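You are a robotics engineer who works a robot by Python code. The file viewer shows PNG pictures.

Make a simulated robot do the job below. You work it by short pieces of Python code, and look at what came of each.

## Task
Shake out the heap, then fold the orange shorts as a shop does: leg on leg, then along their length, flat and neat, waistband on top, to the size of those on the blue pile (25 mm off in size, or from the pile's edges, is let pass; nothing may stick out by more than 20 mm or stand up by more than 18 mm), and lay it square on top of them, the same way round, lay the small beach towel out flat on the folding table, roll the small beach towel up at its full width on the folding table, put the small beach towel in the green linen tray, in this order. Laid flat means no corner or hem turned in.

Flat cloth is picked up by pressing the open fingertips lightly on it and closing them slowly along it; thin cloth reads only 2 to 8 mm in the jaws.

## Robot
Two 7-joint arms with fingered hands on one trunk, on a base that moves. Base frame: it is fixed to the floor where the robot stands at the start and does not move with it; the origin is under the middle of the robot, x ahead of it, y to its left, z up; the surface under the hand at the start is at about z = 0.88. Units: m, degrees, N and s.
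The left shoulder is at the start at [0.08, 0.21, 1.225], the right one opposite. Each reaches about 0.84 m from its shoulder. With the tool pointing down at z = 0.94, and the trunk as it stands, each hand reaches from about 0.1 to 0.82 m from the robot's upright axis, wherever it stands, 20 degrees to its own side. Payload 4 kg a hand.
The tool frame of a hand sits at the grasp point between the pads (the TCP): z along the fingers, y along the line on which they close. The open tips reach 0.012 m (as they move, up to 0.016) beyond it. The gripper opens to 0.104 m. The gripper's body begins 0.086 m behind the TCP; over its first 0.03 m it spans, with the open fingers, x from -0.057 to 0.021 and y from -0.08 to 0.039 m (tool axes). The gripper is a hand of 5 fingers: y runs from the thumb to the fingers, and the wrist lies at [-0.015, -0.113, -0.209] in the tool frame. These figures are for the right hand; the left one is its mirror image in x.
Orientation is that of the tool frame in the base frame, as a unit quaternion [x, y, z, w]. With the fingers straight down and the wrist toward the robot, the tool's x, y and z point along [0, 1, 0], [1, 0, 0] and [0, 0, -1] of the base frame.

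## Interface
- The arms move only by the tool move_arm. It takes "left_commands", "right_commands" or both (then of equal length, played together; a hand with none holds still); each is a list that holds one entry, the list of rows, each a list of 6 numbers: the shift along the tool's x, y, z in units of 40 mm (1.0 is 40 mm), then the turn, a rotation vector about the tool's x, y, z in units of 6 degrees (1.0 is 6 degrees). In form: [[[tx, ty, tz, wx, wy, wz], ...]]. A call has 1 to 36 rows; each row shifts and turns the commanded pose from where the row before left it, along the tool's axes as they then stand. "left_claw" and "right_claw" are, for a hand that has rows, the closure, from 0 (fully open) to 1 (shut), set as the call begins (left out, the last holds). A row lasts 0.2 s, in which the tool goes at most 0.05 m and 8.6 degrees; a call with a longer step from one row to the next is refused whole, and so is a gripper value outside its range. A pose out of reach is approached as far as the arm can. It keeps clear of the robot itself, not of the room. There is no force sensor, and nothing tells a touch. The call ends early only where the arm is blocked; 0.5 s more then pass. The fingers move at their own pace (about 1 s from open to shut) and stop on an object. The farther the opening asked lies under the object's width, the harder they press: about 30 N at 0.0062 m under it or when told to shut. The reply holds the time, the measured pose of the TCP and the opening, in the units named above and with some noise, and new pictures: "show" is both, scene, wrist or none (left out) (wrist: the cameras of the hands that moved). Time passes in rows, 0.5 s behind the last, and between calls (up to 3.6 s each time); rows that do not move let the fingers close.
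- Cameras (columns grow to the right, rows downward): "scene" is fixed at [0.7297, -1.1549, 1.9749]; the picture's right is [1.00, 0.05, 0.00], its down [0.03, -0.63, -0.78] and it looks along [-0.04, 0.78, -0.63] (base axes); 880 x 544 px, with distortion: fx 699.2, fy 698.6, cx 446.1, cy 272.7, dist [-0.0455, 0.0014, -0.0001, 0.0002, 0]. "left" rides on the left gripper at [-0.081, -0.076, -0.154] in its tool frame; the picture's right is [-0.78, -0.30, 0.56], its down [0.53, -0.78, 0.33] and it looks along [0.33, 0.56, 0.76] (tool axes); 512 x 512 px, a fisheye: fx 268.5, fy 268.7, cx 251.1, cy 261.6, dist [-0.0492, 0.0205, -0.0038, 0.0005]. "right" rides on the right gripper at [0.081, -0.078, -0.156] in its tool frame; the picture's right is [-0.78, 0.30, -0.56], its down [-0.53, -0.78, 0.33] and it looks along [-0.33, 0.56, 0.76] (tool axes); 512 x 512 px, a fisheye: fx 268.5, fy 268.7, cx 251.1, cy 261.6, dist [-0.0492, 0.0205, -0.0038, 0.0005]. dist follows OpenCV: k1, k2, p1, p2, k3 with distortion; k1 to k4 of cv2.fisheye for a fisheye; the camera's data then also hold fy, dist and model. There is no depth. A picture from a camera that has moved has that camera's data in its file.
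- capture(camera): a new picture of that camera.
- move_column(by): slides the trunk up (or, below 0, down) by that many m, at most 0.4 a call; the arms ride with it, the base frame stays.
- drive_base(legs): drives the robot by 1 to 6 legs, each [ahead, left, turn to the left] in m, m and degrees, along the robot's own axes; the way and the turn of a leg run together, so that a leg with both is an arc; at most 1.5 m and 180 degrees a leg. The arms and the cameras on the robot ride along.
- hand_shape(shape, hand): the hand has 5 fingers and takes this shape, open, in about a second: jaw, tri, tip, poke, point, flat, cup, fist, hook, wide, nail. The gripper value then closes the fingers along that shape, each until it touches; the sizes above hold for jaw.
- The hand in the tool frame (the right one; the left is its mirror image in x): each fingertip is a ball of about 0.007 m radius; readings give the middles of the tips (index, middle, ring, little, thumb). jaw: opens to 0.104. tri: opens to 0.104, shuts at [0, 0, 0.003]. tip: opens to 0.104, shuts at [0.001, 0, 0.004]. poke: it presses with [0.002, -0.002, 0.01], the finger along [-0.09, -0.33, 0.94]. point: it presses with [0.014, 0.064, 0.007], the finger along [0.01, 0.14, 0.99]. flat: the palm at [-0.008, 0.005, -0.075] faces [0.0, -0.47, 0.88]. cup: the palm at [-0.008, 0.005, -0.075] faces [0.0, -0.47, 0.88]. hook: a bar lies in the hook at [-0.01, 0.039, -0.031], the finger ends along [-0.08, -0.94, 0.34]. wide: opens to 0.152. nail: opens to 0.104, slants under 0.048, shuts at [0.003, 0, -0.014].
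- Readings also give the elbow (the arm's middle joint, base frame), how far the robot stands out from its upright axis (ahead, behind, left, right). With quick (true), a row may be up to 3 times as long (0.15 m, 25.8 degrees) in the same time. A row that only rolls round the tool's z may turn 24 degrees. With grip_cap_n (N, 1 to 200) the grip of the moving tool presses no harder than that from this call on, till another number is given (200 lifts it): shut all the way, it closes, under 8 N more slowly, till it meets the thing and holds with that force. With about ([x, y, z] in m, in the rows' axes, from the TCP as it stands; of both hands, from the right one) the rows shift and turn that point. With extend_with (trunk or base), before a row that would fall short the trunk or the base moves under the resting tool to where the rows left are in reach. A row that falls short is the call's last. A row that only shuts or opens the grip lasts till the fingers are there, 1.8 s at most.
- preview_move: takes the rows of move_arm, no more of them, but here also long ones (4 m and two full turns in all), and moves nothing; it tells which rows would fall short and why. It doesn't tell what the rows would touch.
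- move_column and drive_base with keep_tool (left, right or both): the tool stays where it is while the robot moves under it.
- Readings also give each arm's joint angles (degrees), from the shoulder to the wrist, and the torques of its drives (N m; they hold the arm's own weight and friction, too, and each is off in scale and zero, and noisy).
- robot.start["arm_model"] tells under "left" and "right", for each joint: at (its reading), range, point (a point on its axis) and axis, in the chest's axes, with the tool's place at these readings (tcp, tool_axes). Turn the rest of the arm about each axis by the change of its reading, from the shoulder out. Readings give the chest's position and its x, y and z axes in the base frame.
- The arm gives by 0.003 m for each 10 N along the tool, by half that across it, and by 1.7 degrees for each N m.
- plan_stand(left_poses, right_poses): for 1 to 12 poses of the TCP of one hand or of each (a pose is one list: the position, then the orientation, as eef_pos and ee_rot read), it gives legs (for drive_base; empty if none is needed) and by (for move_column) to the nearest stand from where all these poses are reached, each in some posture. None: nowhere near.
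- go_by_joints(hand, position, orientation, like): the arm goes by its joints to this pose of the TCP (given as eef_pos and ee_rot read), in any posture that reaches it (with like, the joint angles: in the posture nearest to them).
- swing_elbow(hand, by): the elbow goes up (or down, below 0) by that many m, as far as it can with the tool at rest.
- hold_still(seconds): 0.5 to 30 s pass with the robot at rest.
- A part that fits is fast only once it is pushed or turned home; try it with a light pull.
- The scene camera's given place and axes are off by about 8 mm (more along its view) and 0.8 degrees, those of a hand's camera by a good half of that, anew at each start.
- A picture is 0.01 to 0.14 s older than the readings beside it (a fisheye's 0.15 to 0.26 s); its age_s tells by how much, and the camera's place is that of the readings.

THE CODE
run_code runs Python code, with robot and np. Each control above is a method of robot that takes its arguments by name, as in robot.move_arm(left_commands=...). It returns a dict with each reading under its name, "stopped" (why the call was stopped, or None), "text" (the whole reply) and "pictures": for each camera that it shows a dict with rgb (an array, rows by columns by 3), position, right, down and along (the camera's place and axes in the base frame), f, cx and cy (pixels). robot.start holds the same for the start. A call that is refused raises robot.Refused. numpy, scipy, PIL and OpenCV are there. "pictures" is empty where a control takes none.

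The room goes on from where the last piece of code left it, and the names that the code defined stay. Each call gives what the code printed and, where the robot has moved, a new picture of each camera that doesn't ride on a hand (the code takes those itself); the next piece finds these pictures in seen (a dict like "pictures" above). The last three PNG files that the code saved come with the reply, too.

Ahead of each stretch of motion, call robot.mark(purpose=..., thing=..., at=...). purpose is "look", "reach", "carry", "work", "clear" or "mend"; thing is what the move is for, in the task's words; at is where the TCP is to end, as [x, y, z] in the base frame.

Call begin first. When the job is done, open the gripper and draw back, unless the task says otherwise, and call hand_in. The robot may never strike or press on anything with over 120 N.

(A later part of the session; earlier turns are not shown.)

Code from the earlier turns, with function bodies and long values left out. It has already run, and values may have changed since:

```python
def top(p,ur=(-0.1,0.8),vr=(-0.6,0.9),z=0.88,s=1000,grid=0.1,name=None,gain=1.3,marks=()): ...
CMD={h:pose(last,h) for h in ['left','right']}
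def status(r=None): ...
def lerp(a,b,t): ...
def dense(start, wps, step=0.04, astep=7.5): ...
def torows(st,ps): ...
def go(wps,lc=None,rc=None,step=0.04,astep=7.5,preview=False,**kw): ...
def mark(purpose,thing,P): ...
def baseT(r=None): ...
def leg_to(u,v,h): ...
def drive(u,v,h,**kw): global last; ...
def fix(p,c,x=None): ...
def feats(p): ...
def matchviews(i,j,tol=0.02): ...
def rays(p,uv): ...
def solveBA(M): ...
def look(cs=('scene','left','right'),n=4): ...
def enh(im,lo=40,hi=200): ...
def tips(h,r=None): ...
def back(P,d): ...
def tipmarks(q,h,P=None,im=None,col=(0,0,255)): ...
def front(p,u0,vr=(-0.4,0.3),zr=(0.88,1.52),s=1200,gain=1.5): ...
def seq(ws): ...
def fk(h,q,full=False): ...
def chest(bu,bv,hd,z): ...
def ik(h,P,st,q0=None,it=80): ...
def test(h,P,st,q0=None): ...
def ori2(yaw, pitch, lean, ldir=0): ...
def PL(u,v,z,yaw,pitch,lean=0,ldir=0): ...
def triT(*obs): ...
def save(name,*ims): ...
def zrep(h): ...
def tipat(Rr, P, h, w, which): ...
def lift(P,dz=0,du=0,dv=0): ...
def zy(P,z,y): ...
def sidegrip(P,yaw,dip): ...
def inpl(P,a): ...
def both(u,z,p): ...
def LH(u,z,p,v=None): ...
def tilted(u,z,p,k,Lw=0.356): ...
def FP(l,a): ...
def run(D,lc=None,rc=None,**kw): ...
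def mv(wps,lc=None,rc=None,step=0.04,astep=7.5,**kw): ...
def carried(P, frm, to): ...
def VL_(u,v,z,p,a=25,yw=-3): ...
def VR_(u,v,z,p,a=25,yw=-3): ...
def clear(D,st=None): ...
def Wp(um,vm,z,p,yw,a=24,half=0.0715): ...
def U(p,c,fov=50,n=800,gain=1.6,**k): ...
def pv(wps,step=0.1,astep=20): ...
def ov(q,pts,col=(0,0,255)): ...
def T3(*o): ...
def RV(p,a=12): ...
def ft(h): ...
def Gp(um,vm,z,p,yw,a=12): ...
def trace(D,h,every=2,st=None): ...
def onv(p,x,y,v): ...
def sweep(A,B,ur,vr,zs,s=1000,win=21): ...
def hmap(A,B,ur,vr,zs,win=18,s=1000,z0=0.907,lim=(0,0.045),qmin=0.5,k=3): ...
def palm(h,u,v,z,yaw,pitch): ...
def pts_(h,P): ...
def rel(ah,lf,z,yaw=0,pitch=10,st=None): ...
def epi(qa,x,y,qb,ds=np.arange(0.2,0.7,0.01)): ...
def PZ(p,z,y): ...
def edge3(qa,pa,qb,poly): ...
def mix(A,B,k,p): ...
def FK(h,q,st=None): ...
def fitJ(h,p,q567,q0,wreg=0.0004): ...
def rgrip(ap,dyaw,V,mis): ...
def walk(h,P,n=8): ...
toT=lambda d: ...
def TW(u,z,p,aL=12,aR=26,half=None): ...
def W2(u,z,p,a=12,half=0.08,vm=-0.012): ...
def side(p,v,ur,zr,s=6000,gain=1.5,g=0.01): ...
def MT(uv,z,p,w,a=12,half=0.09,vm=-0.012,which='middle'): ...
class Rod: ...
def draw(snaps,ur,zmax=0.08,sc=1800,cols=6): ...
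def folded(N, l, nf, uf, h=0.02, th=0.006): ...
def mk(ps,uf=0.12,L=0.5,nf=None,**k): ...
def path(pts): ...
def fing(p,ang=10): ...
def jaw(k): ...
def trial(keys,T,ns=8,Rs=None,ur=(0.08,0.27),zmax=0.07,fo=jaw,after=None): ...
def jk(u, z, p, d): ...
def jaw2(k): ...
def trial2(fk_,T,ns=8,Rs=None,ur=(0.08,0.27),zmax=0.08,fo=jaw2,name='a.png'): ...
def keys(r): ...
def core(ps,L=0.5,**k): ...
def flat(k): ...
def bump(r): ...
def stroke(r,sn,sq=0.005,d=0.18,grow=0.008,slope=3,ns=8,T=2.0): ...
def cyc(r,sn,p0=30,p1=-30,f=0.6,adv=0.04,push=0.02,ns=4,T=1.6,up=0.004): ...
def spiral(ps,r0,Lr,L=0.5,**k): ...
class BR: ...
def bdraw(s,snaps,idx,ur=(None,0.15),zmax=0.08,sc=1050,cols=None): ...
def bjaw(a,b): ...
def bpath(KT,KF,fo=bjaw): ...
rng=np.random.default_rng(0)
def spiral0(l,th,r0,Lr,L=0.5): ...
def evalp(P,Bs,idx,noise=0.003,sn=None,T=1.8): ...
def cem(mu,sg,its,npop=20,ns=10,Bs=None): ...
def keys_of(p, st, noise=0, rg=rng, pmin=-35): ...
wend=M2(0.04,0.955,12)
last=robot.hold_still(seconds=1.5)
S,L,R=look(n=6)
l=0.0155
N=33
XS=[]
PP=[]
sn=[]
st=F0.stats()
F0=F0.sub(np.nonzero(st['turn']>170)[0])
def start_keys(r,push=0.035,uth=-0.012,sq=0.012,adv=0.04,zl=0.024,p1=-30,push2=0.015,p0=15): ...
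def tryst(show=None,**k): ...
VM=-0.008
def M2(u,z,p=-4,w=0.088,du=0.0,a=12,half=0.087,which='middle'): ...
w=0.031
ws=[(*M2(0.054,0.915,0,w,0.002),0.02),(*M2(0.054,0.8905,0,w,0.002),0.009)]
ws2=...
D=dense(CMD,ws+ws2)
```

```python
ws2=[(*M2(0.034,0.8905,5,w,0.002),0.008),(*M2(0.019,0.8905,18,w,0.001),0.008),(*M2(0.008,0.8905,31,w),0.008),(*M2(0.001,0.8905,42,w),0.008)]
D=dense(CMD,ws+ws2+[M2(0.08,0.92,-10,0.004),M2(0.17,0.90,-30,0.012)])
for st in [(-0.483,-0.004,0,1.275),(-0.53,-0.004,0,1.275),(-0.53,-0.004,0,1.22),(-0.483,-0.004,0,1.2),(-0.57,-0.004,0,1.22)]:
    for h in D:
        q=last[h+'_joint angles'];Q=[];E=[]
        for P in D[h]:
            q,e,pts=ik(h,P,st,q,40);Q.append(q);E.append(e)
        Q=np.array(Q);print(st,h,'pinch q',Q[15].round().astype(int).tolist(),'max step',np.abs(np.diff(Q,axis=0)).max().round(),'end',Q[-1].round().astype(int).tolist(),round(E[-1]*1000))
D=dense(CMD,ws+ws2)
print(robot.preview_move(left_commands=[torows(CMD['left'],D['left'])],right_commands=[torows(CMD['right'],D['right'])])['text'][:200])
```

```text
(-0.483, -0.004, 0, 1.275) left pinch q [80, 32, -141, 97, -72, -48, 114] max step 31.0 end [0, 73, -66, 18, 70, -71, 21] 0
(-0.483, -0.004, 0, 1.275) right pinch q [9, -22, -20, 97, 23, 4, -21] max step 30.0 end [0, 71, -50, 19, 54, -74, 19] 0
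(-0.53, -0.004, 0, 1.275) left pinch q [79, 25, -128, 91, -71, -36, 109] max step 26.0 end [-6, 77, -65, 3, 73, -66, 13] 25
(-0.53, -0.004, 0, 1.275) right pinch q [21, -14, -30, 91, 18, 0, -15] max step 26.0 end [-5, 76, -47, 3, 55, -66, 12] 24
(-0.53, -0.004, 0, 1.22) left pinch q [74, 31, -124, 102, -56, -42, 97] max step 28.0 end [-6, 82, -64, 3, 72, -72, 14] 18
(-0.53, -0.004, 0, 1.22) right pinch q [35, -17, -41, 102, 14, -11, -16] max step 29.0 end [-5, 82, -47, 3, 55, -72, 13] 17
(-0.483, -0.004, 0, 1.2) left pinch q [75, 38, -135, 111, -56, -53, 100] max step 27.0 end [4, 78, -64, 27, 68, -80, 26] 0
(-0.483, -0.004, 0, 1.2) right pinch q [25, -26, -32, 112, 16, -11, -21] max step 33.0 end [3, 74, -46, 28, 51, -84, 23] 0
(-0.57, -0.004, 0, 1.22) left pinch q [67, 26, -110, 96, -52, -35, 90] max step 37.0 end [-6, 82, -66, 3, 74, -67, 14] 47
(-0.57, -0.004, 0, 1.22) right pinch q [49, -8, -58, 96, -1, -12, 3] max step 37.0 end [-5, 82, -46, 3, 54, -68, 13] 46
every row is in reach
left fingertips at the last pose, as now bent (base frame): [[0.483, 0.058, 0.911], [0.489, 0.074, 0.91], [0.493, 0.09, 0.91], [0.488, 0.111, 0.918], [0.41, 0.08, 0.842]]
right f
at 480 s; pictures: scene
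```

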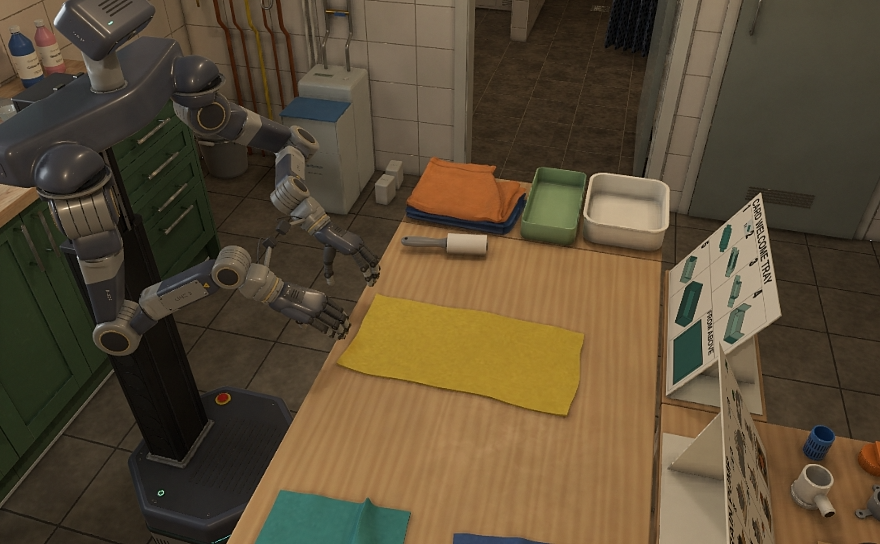

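```python
mark('reach','small beach towel',ws2[-1][1])
mv(ws,lc=0.7,rc=0.7)
zrep('left');zrep('right')
mv(ws2,astep=4.5)
status();print(tips('left').round(4),tips('right').round(4))
S,L,R=look(n=4)
save('c.png',top(S,(-0.06,0.60),(-0.22,0.22),0.886,1400,0.05,gain=1.4),side(S,-0.125,(-0.08,0.10),(0.83,0.95)))
save('b.png',U(L,(0.0,0.0,0.885),fov=80,n=800,gain=1.3),U(R,(0.0,0.0,0.885),fov=80,n=800,gain=1.3))
```

```text
left cmd z 0.8967 z 0.8959 tips z [0.8932 0.8909 0.89   0.8982 0.8944] w 0.0262 tq [-0.5, 7.84, 4.19, 3.21, -0.45, 0.53, -0.16]
right cmd z 0.8967 z 0.8972 tips z [0.8952 0.8919 0.8915 0.8997 0.8948] w 0.0293 tq [-0.29, 5.4, 1.66, 2.83, -0.35, 0.55, 0.1]
left T [-0.0203  0.0713  0.8796] ypr [  0.   42.3 -12. ] err mm [-0.4  2.3 -0.5] ang 0.3 w 0.0324 J [80, 33, -142, 97, -72, -49, 115] elb [-0.38  0.39  1.03]
right T [-0.0199 -0.0851  0.8793] ypr [ 0.6 42.2 11.3] err mm [-0.   0.  -0.8] ang 0.6 w 0.0299 J [9, -22, -20, 98, 22, 4, -20] elb [-0.53 -0.2   1.01]
base T [-0.483 -0.004] 0.0 chest z 1.2745 t 484.6 stopped None
[[-1.700e-03  6.450e-02  8.925e-01]
 [ 1.100e-03  8.150e-02  8.905e-01]
 [ 4.000e-04  9.750e-02  8.907e-01]
 [-3.300e-03  1.153e-01  8.985e-01]
 [-3.610e-02  7.120e-02  8.606e-01]] [[-4.000e-04 -7.850e-02  8.921e-01]
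 [ 2.100e-03 -9.370e-02  8.907e-01]
 [ 2.000e-03 -1.107e-01  8.903e-01]
 [-2.600e-03 -1.296e-01  8.983e-01]
 [-3.480e-02 -8.490e-02  8.623e-01]]
at 485 s; pictures: scene, c.png, b.png
```

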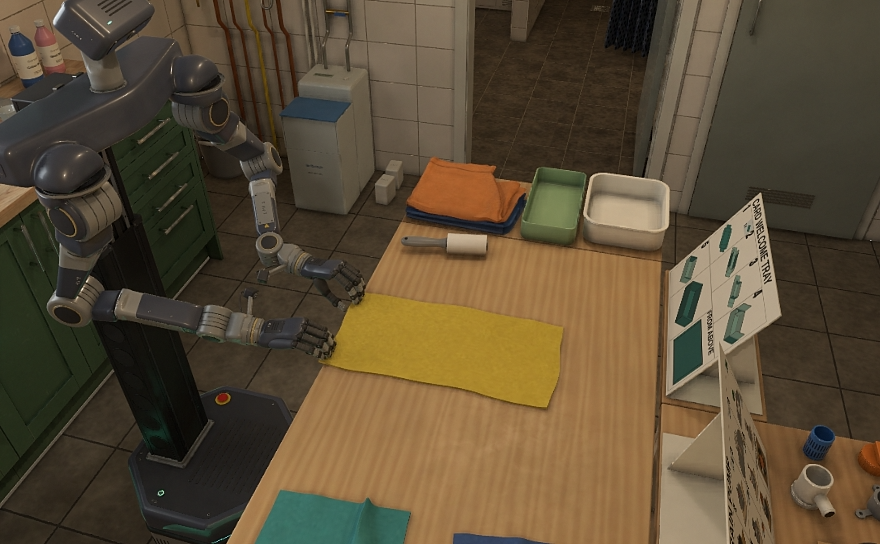

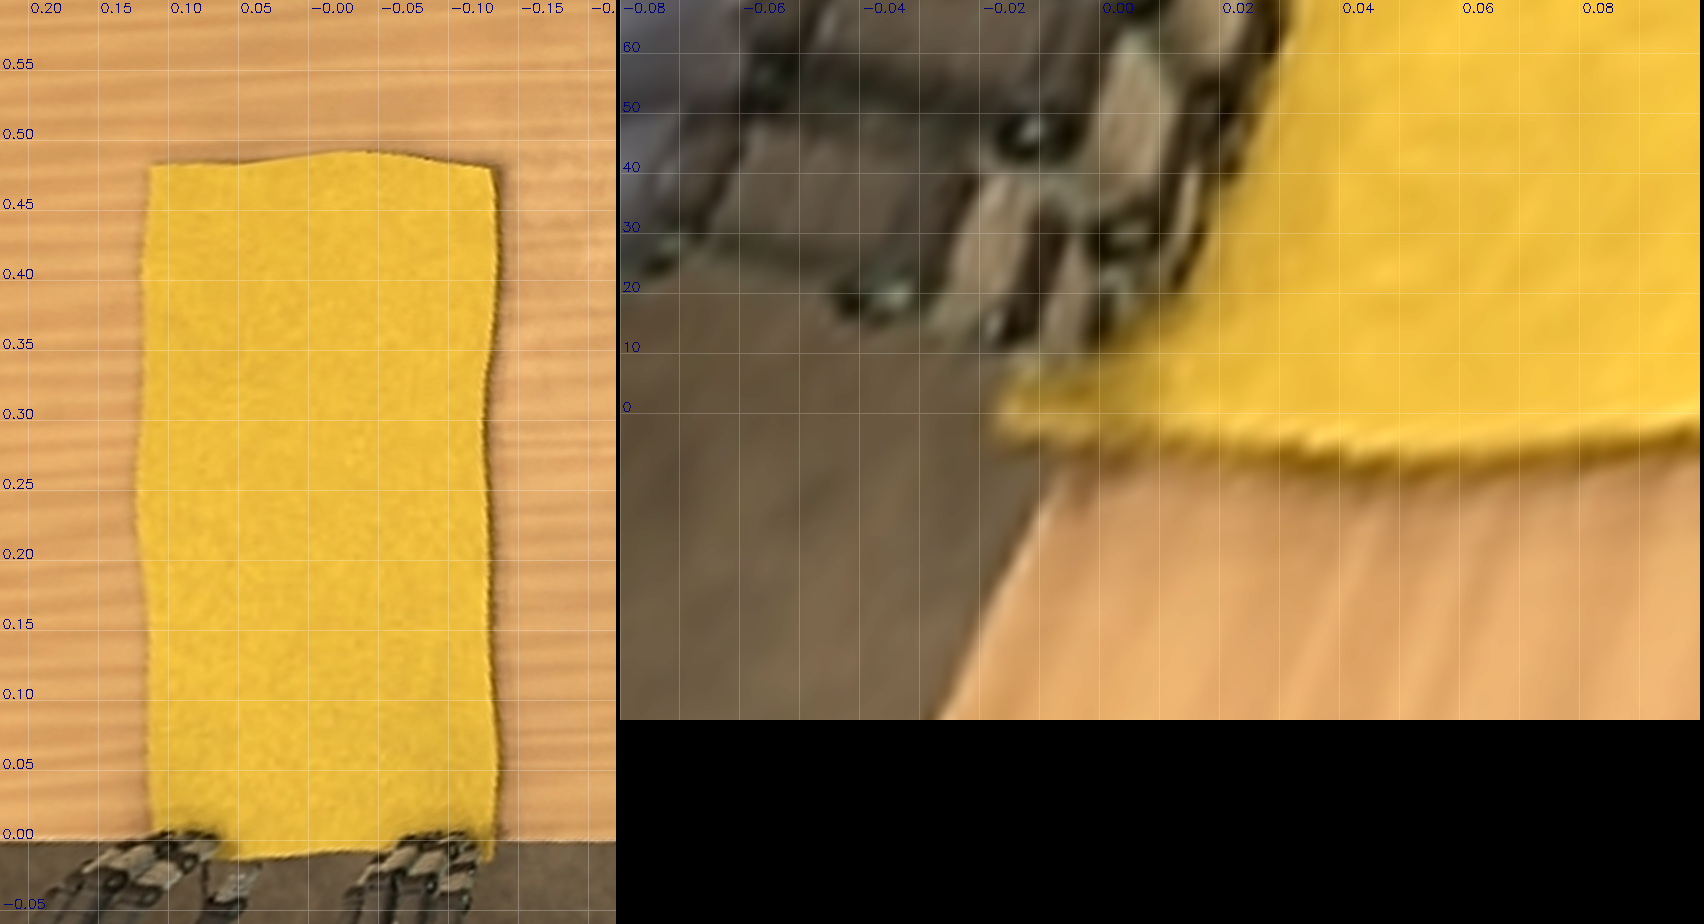

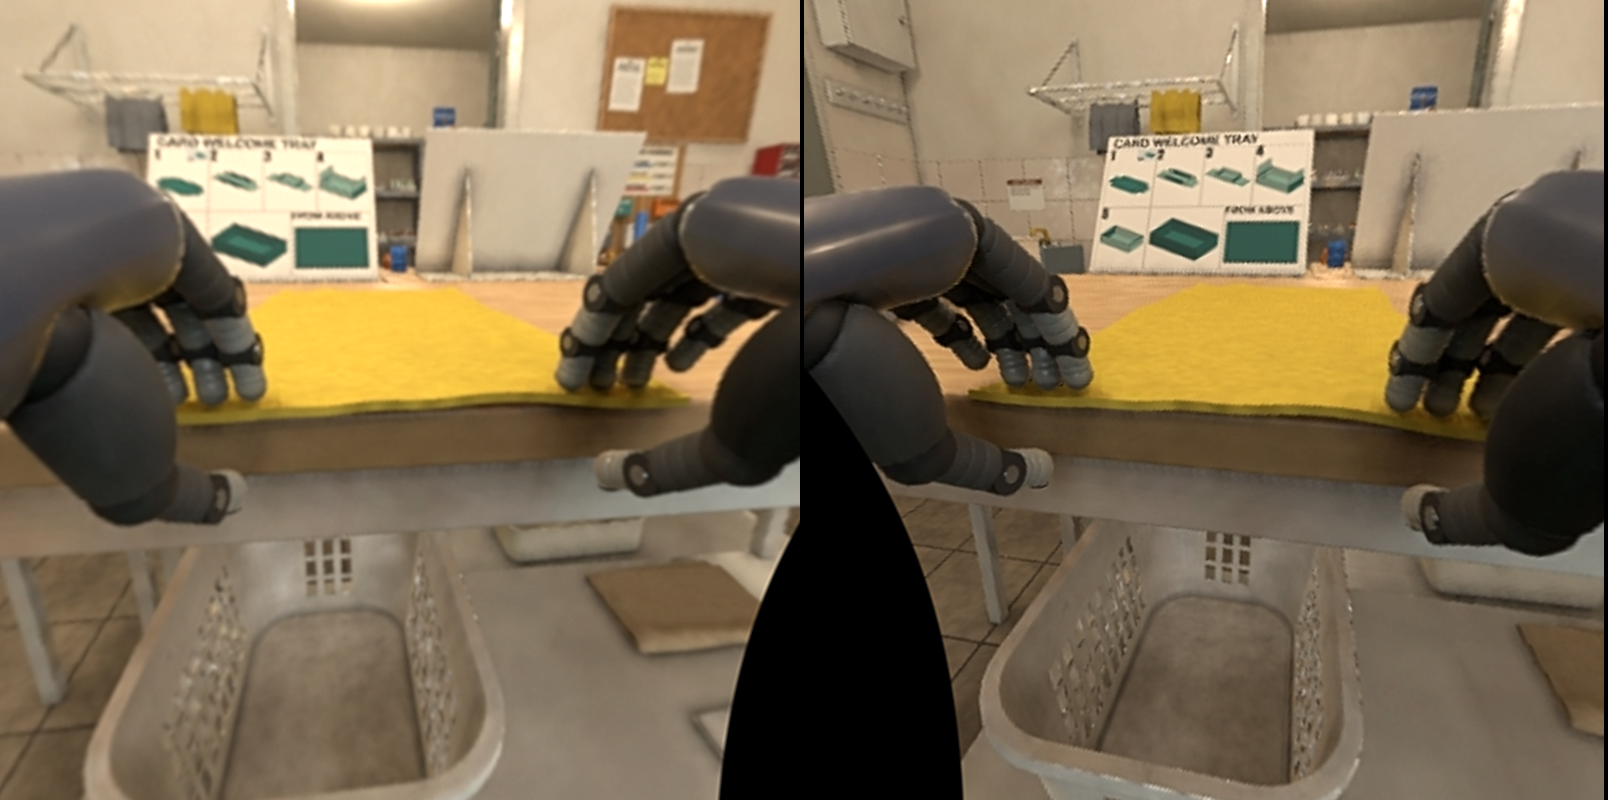

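```python
wp=M2(0.001,0.891,42,0.004)
mv([(*wp,0.005),wp,wp,wp],lc=1,rc=1)
status();print(tips('left').round(4),tips('right').round(4))
S,L,R=look(n=4)
save('b.png',U(L,(0.0,0.0,0.885),fov=70,n=800,gain=1.3),U(R,(0.0,0.0,0.885),fov=70,n=800,gain=1.3))
```

```text
left T [-0.0099  0.0689  0.8903] ypr [  0.4  42.5 -12.4] err mm [-0.  -0.2  0.7] ang 0.6 w 0.0 J [79, 33, -139, 98, -70, -47, 113] elb [-0.38  0.38  1.03]
right T [-0.0112 -0.0851  0.8901] ypr [ 0.6 42.2 11.5] err mm [-1.4 -0.1  0.5] ang 0.5 w 0.0004 J [13, -21, -23, 98, 22, 1, -21] elb [-0.52 -0.2   1.  ]
base T [-0.483 -0.004] 0.0 chest z 1.2747 t 486.4 stopped None
[[-3.800e-03  6.100e-02  8.916e-01]
 [ 1.700e-03  7.860e-02  8.904e-01]
 [-4.000e-04  9.600e-02  8.892e-01]
 [-1.050e-02  1.122e-01  8.937e-01]
 [-1.400e-02  6.810e-02  8.817e-01]] [[-6.500e-03 -7.700e-02  8.910e-01]
 [ 8.600e-03 -9.510e-02  8.999e-01]
 [-2.000e-04 -1.117e-01  8.908e-01]
 [-1.090e-02 -1.298e-01  8.931e-01]
 [-1.370e-02 -8.390e-02  8.817e-01]]
at 487 s; pictures: scene, b.png
```

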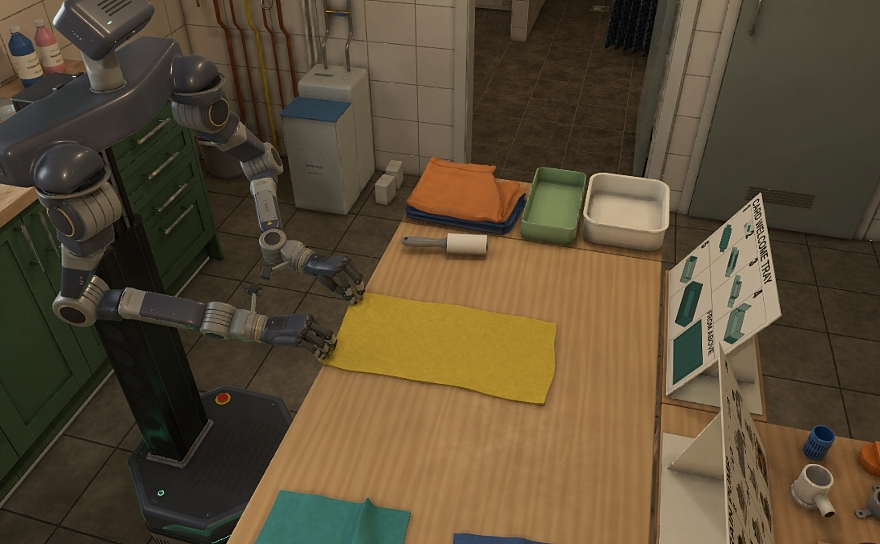

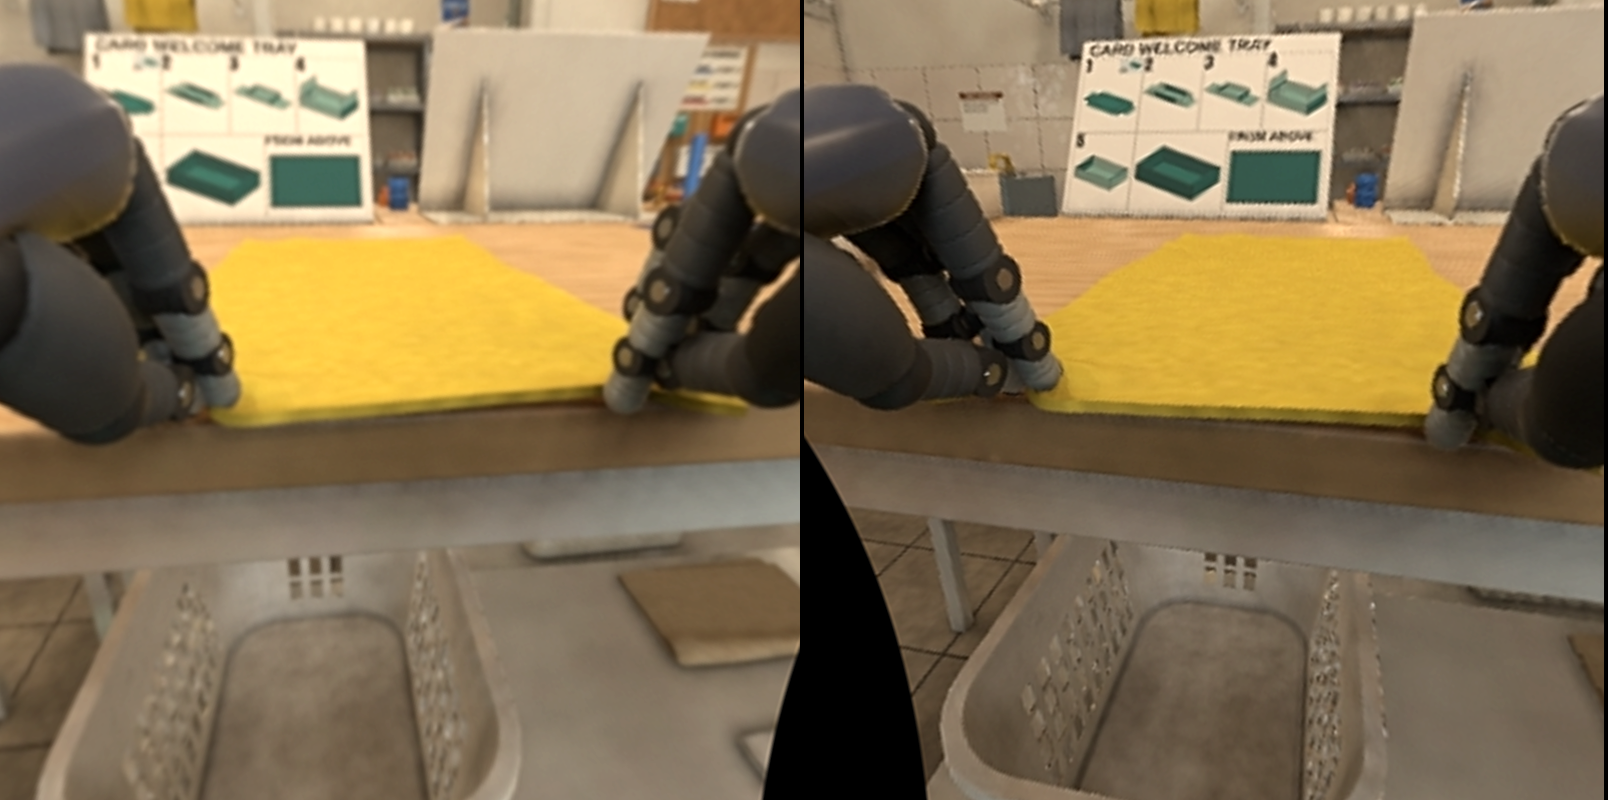

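```python
S,L,R=look(n=8)
save('a.png',U(L,(-0.005,-0.09,0.888),fov=28,n=600,gain=1.8),U(R,(-0.005,-0.09,0.888),fov=32,n=600,gain=1.8),U(S,(0.0,-0.1,0.888),fov=5,n=600,gain=1.6))
save('b.png',U(R,(-0.005,0.075,0.888),fov=28,n=600,gain=1.8),U(L,(-0.005,0.075,0.888),fov=32,n=600,gain=1.8),U(S,(0.0,0.07,0.888),fov=5,n=600,gain=1.6))
last=robot.hold_still(seconds=0.5);print(tips('left').round(4),tips('right').round(4))
```

```text
[[-0.0055  0.0618  0.8928]
 [ 0.0026  0.0815  0.8928]
 [-0.0042  0.0963  0.8902]
 [-0.0107  0.1131  0.8973]
 [-0.0076  0.0736  0.8937]] [[-0.015  -0.0792  0.8863]
 [ 0.0024 -0.0949  0.8967]
 [-0.0034 -0.1115  0.889 ]
 [-0.0072 -0.1286  0.8971]
 [-0.0048 -0.0899  0.8979]]
at 488 s; pictures: scene, a.png, b.png
```

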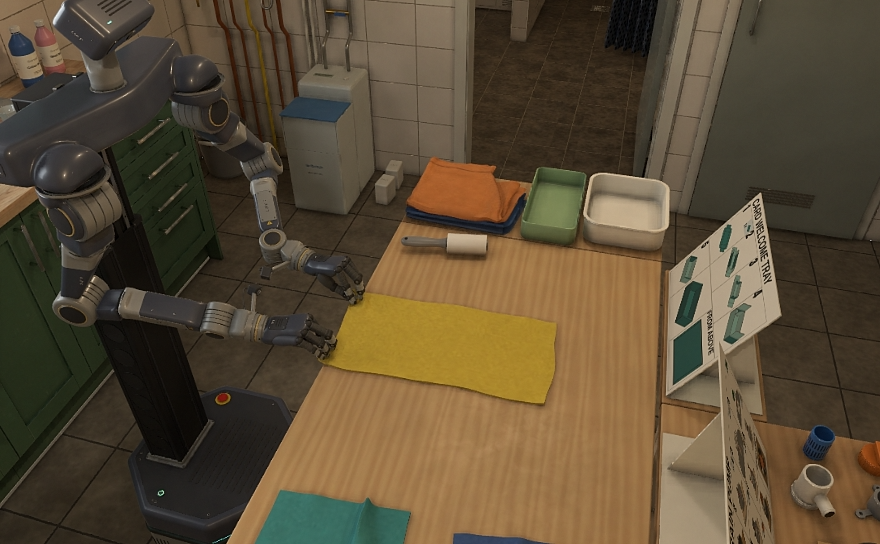

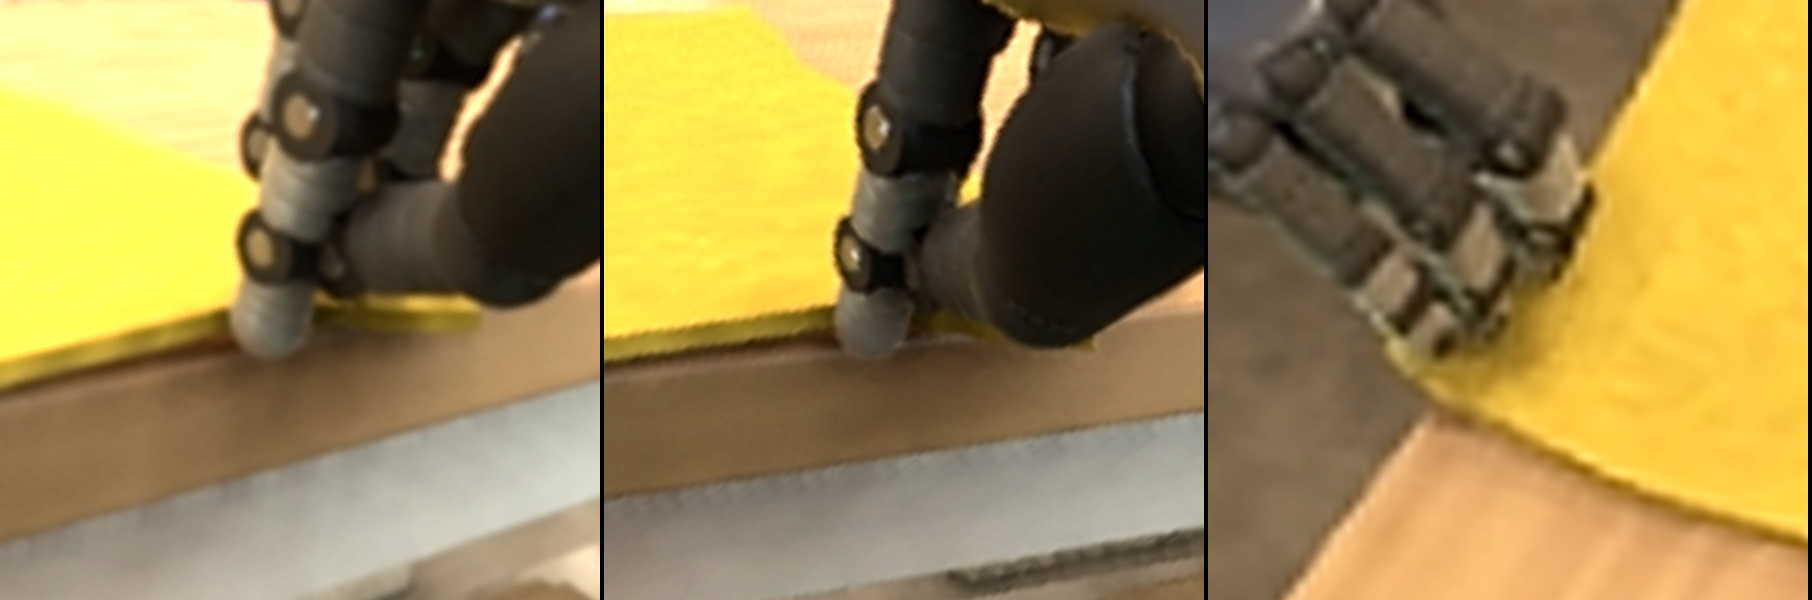

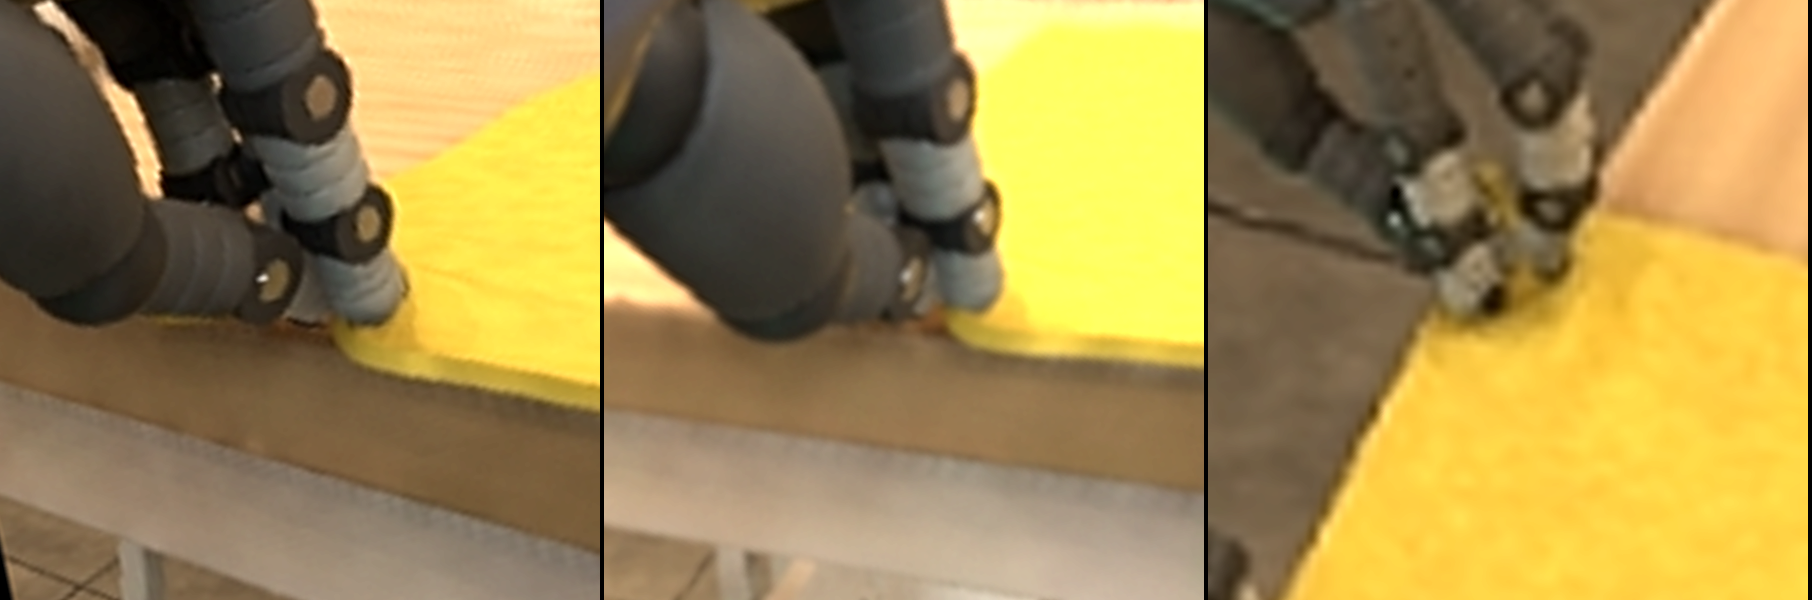

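```python
mark('mend','small beach towel',M2(0.0,0.8905,42,0.031)[1])
Lp=CMD['left']
mv([(Lp,M2(0.008,0.899,42,0.031)[1],0.004),(Lp,M2(0.015,0.897,42,0.031)[1],0.005),(Lp,M2(0.015,0.8905,42,0.031)[1],0.004),(lift(Lp,0.001,-0.012),M2(0.0,0.8905,42,0.031)[1],0.005)],rc=0.7)
status();print(tips('left').round(4),tips('right').round(4))
S,L,R=look(n=6)
save('a.png',U(L,(-0.005,-0.09,0.888),fov=28,n=600,gain=1.8),U(R,(-0.005,-0.09,0.888),fov=32,n=600,gain=1.8),U(S,(0.0,-0.1,0.888),fov=5,n=600,gain=1.6))
save('b.png',top(S,(-0.06,0.10),(-0.18,0.18),0.886,3000,0.02,gain=1.4))
```

```text
left T [-0.02    0.0704  0.8935] ypr [  0.   42.8 -12.2] err mm [1.8 1.3 2.9] ang 0.8 w 0.0 J [80, 34, -142, 100, -71, -49, 114] elb [-0.38  0.39  1.03]
right T [-0.0207 -0.0845  0.8799] ypr [ 0.6 42.2 11.3] err mm [ 0.1  0.5 -0.2] ang 0.6 w 0.0313 J [9, -22, -20, 98, 21, 4, -20] elb [-0.53 -0.2   1.  ]
base T [-0.483 -0.004] 0.0 chest z 1.2746 t 490.4 stopped None
[[-0.0169  0.0625  0.8925]
 [-0.0084  0.08    0.894 ]
 [-0.0171  0.0964  0.8909]
 [-0.0222  0.1138  0.8971]
 [-0.019   0.0743  0.8934]] [[-1.700e-03 -7.750e-02  8.932e-01]
 [-6.000e-04 -9.470e-02  8.911e-01]
 [ 5.000e-04 -1.118e-01  8.916e-01]
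 [-4.200e-03 -1.276e-01  8.988e-01]
 [-3.670e-02 -8.430e-02  8.615e-01]]
at 490 s; pictures: scene, a.png, b.png
```

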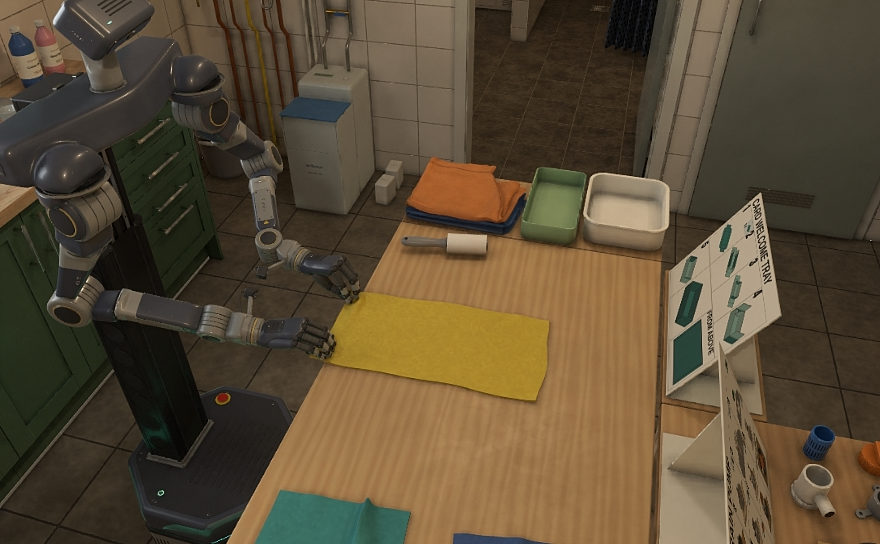

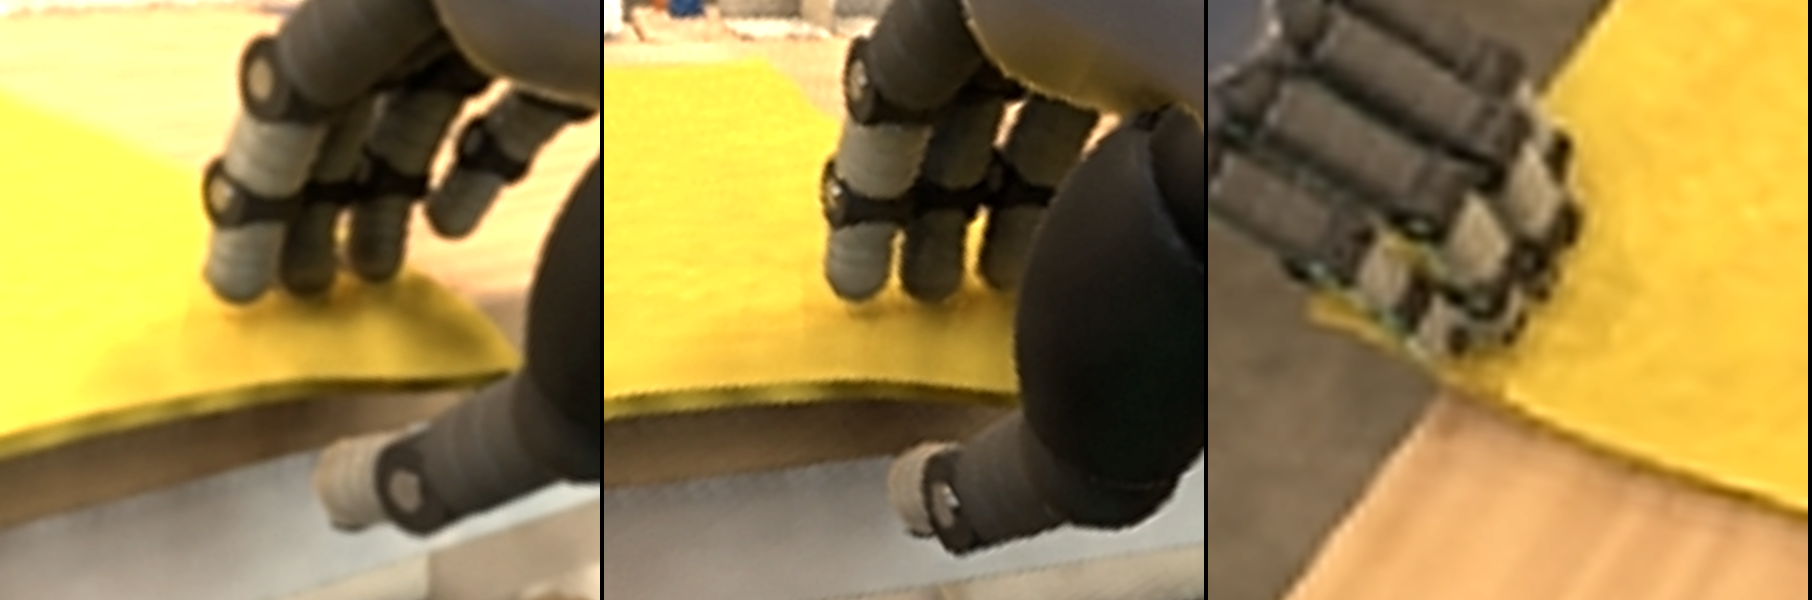

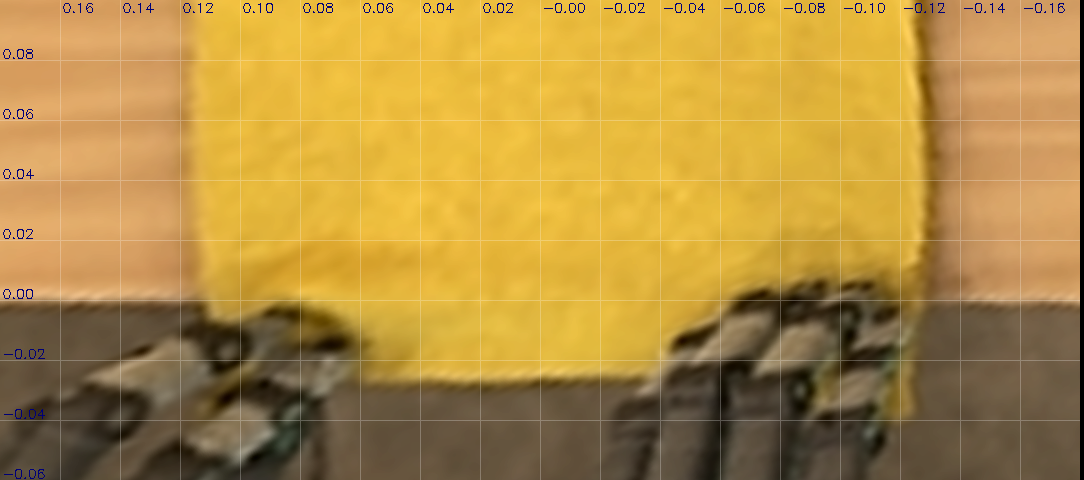

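```python
mark('reach','small beach towel',M2(0.0,0.891,42,0.004)[1])
wp=(None,M2(0.0,0.891,42,0.004)[1])
mv([(*wp,0.005),wp,wp,wp],rc=0.99)
status();print(tips('left').round(4),tips('right').round(4))
S,L,R=look(n=6)
save('a.png',U(L,(-0.005,-0.09,0.888),fov=28,n=600,gain=1.8),U(R,(-0.005,-0.09,0.888),fov=32,n=600,gain=1.8),U(R,(-0.015,0.075,0.888),fov=28,n=600,gain=1.8))
```

```text
left T [-0.0199  0.0706  0.8934] ypr [  0.   42.8 -12.2] err mm [1.9 1.5 2.8] ang 0.8 w 0.0 J [80, 34, -142, 99, -71, -49, 114] elb [-0.38  0.39  1.03]
right T [-0.0098 -0.0845  0.8916] ypr [ 0.6 42.6 11.4] err mm [1.  0.5 2. ] ang 0.7 w 0.0 J [12, -21, -23, 99, 21, 1, -21] elb [-0.52 -0.2   1.  ]
base T [-0.483 -0.004] 0.0 chest z 1.2747 t 492.1 stopped None
[[-0.0169  0.0627  0.8924]
 [-0.0084  0.0802  0.8939]
 [-0.017   0.0967  0.8908]
 [-0.0222  0.114   0.897 ]
 [-0.0189  0.0745  0.8933]] [[-0.0035 -0.0791  0.8924]
 [-0.001  -0.0942  0.8893]
 [-0.0028 -0.1112  0.888 ]
 [-0.0108 -0.1285  0.8964]
 [-0.0151 -0.0851  0.8805]]
at 492 s; pictures: scene, a.png
```

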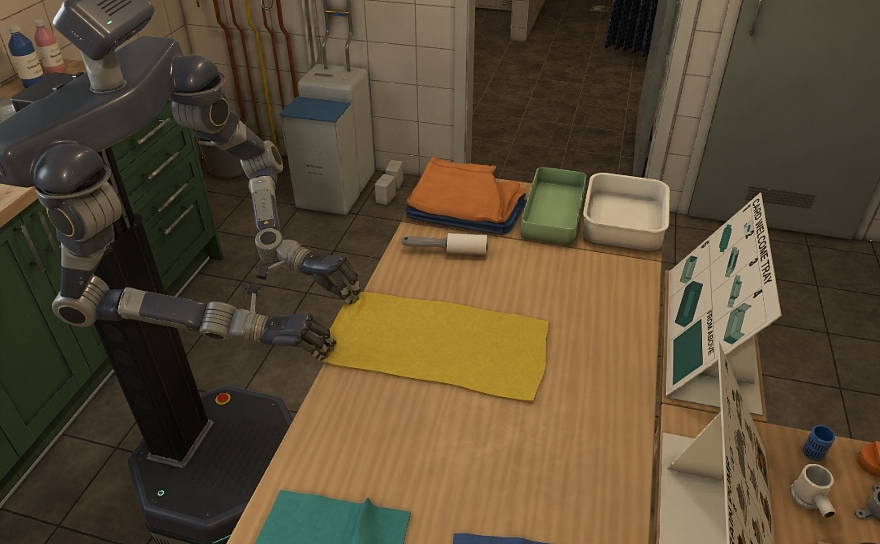

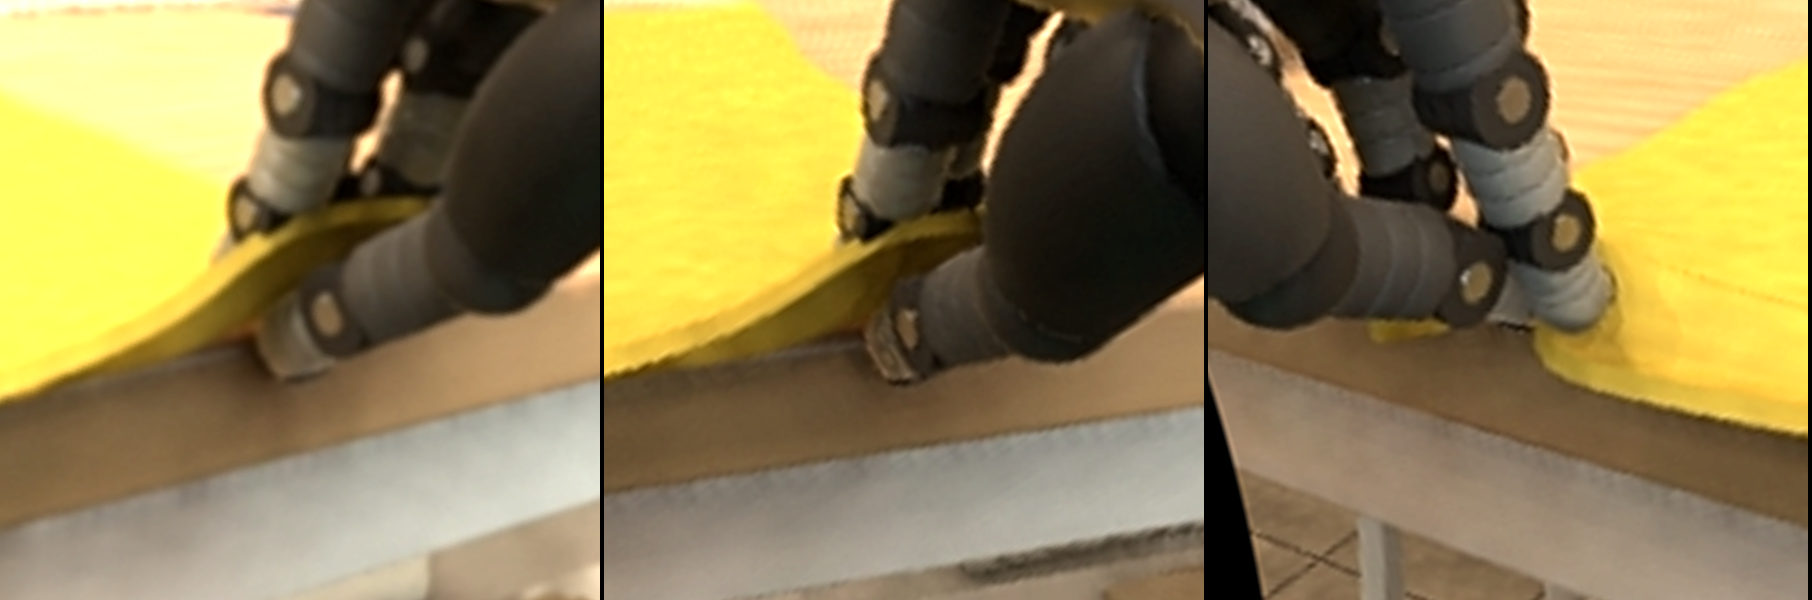

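```python
def T2(u,z,p,du=0.0,a=12,half=0.077): return (VL_(u+du,VM+half,z,p,a,0),VR_(u-du,VM-half,z,p,a,0))
wf=[(*T2(-0.008,0.907,34,-0.002),0.012),(*T2(0.008,0.923,22,0.002),0.012),(*T2(0.034,0.927,10,0.004),0.012),(*T2(0.06,0.912,-4,0.005),0.012)]
mark('work','small beach towel',wf[-1][1])
mv(wf,astep=6)
status()
S,L,R=look(n=6)
save('c.png',top(S,(-0.06,0.20),(-0.18,0.18),0.886,2000,0.02,gain=1.4),side(S,-0.128,(-0.02,0.16),(0.865,0.95)))
save('b.png',U(L,(0.05,0.0,0.89),fov=80,n=800,gain=1.3),U(R,(0.05,0.0,0.89),fov=80,n=800,gain=1.3))
```

```text
left T [0.0665 0.0701 0.9159] ypr [  0.   -3.  -12.2] err mm [1.5 1.1 3.9] ang 1.1 w 0.0 J [37, 52, -84, 90, 32, -64, 57] elb [-0.22  0.36  1.09]
right T [ 0.056  -0.086   0.9106] ypr [ 0.3 -3.8 11.7] err mm [ 1.  -1.  -1.4] ang 0.5 w 0.0 J [26, 29, -51, 91, 16, -75, 33] elb [-0.28 -0.29  1.01]
base T [-0.483 -0.004] 0.0 chest z 1.2732 t 496.0 stopped None
at 496 s; pictures: scene, c.png, b.png
```

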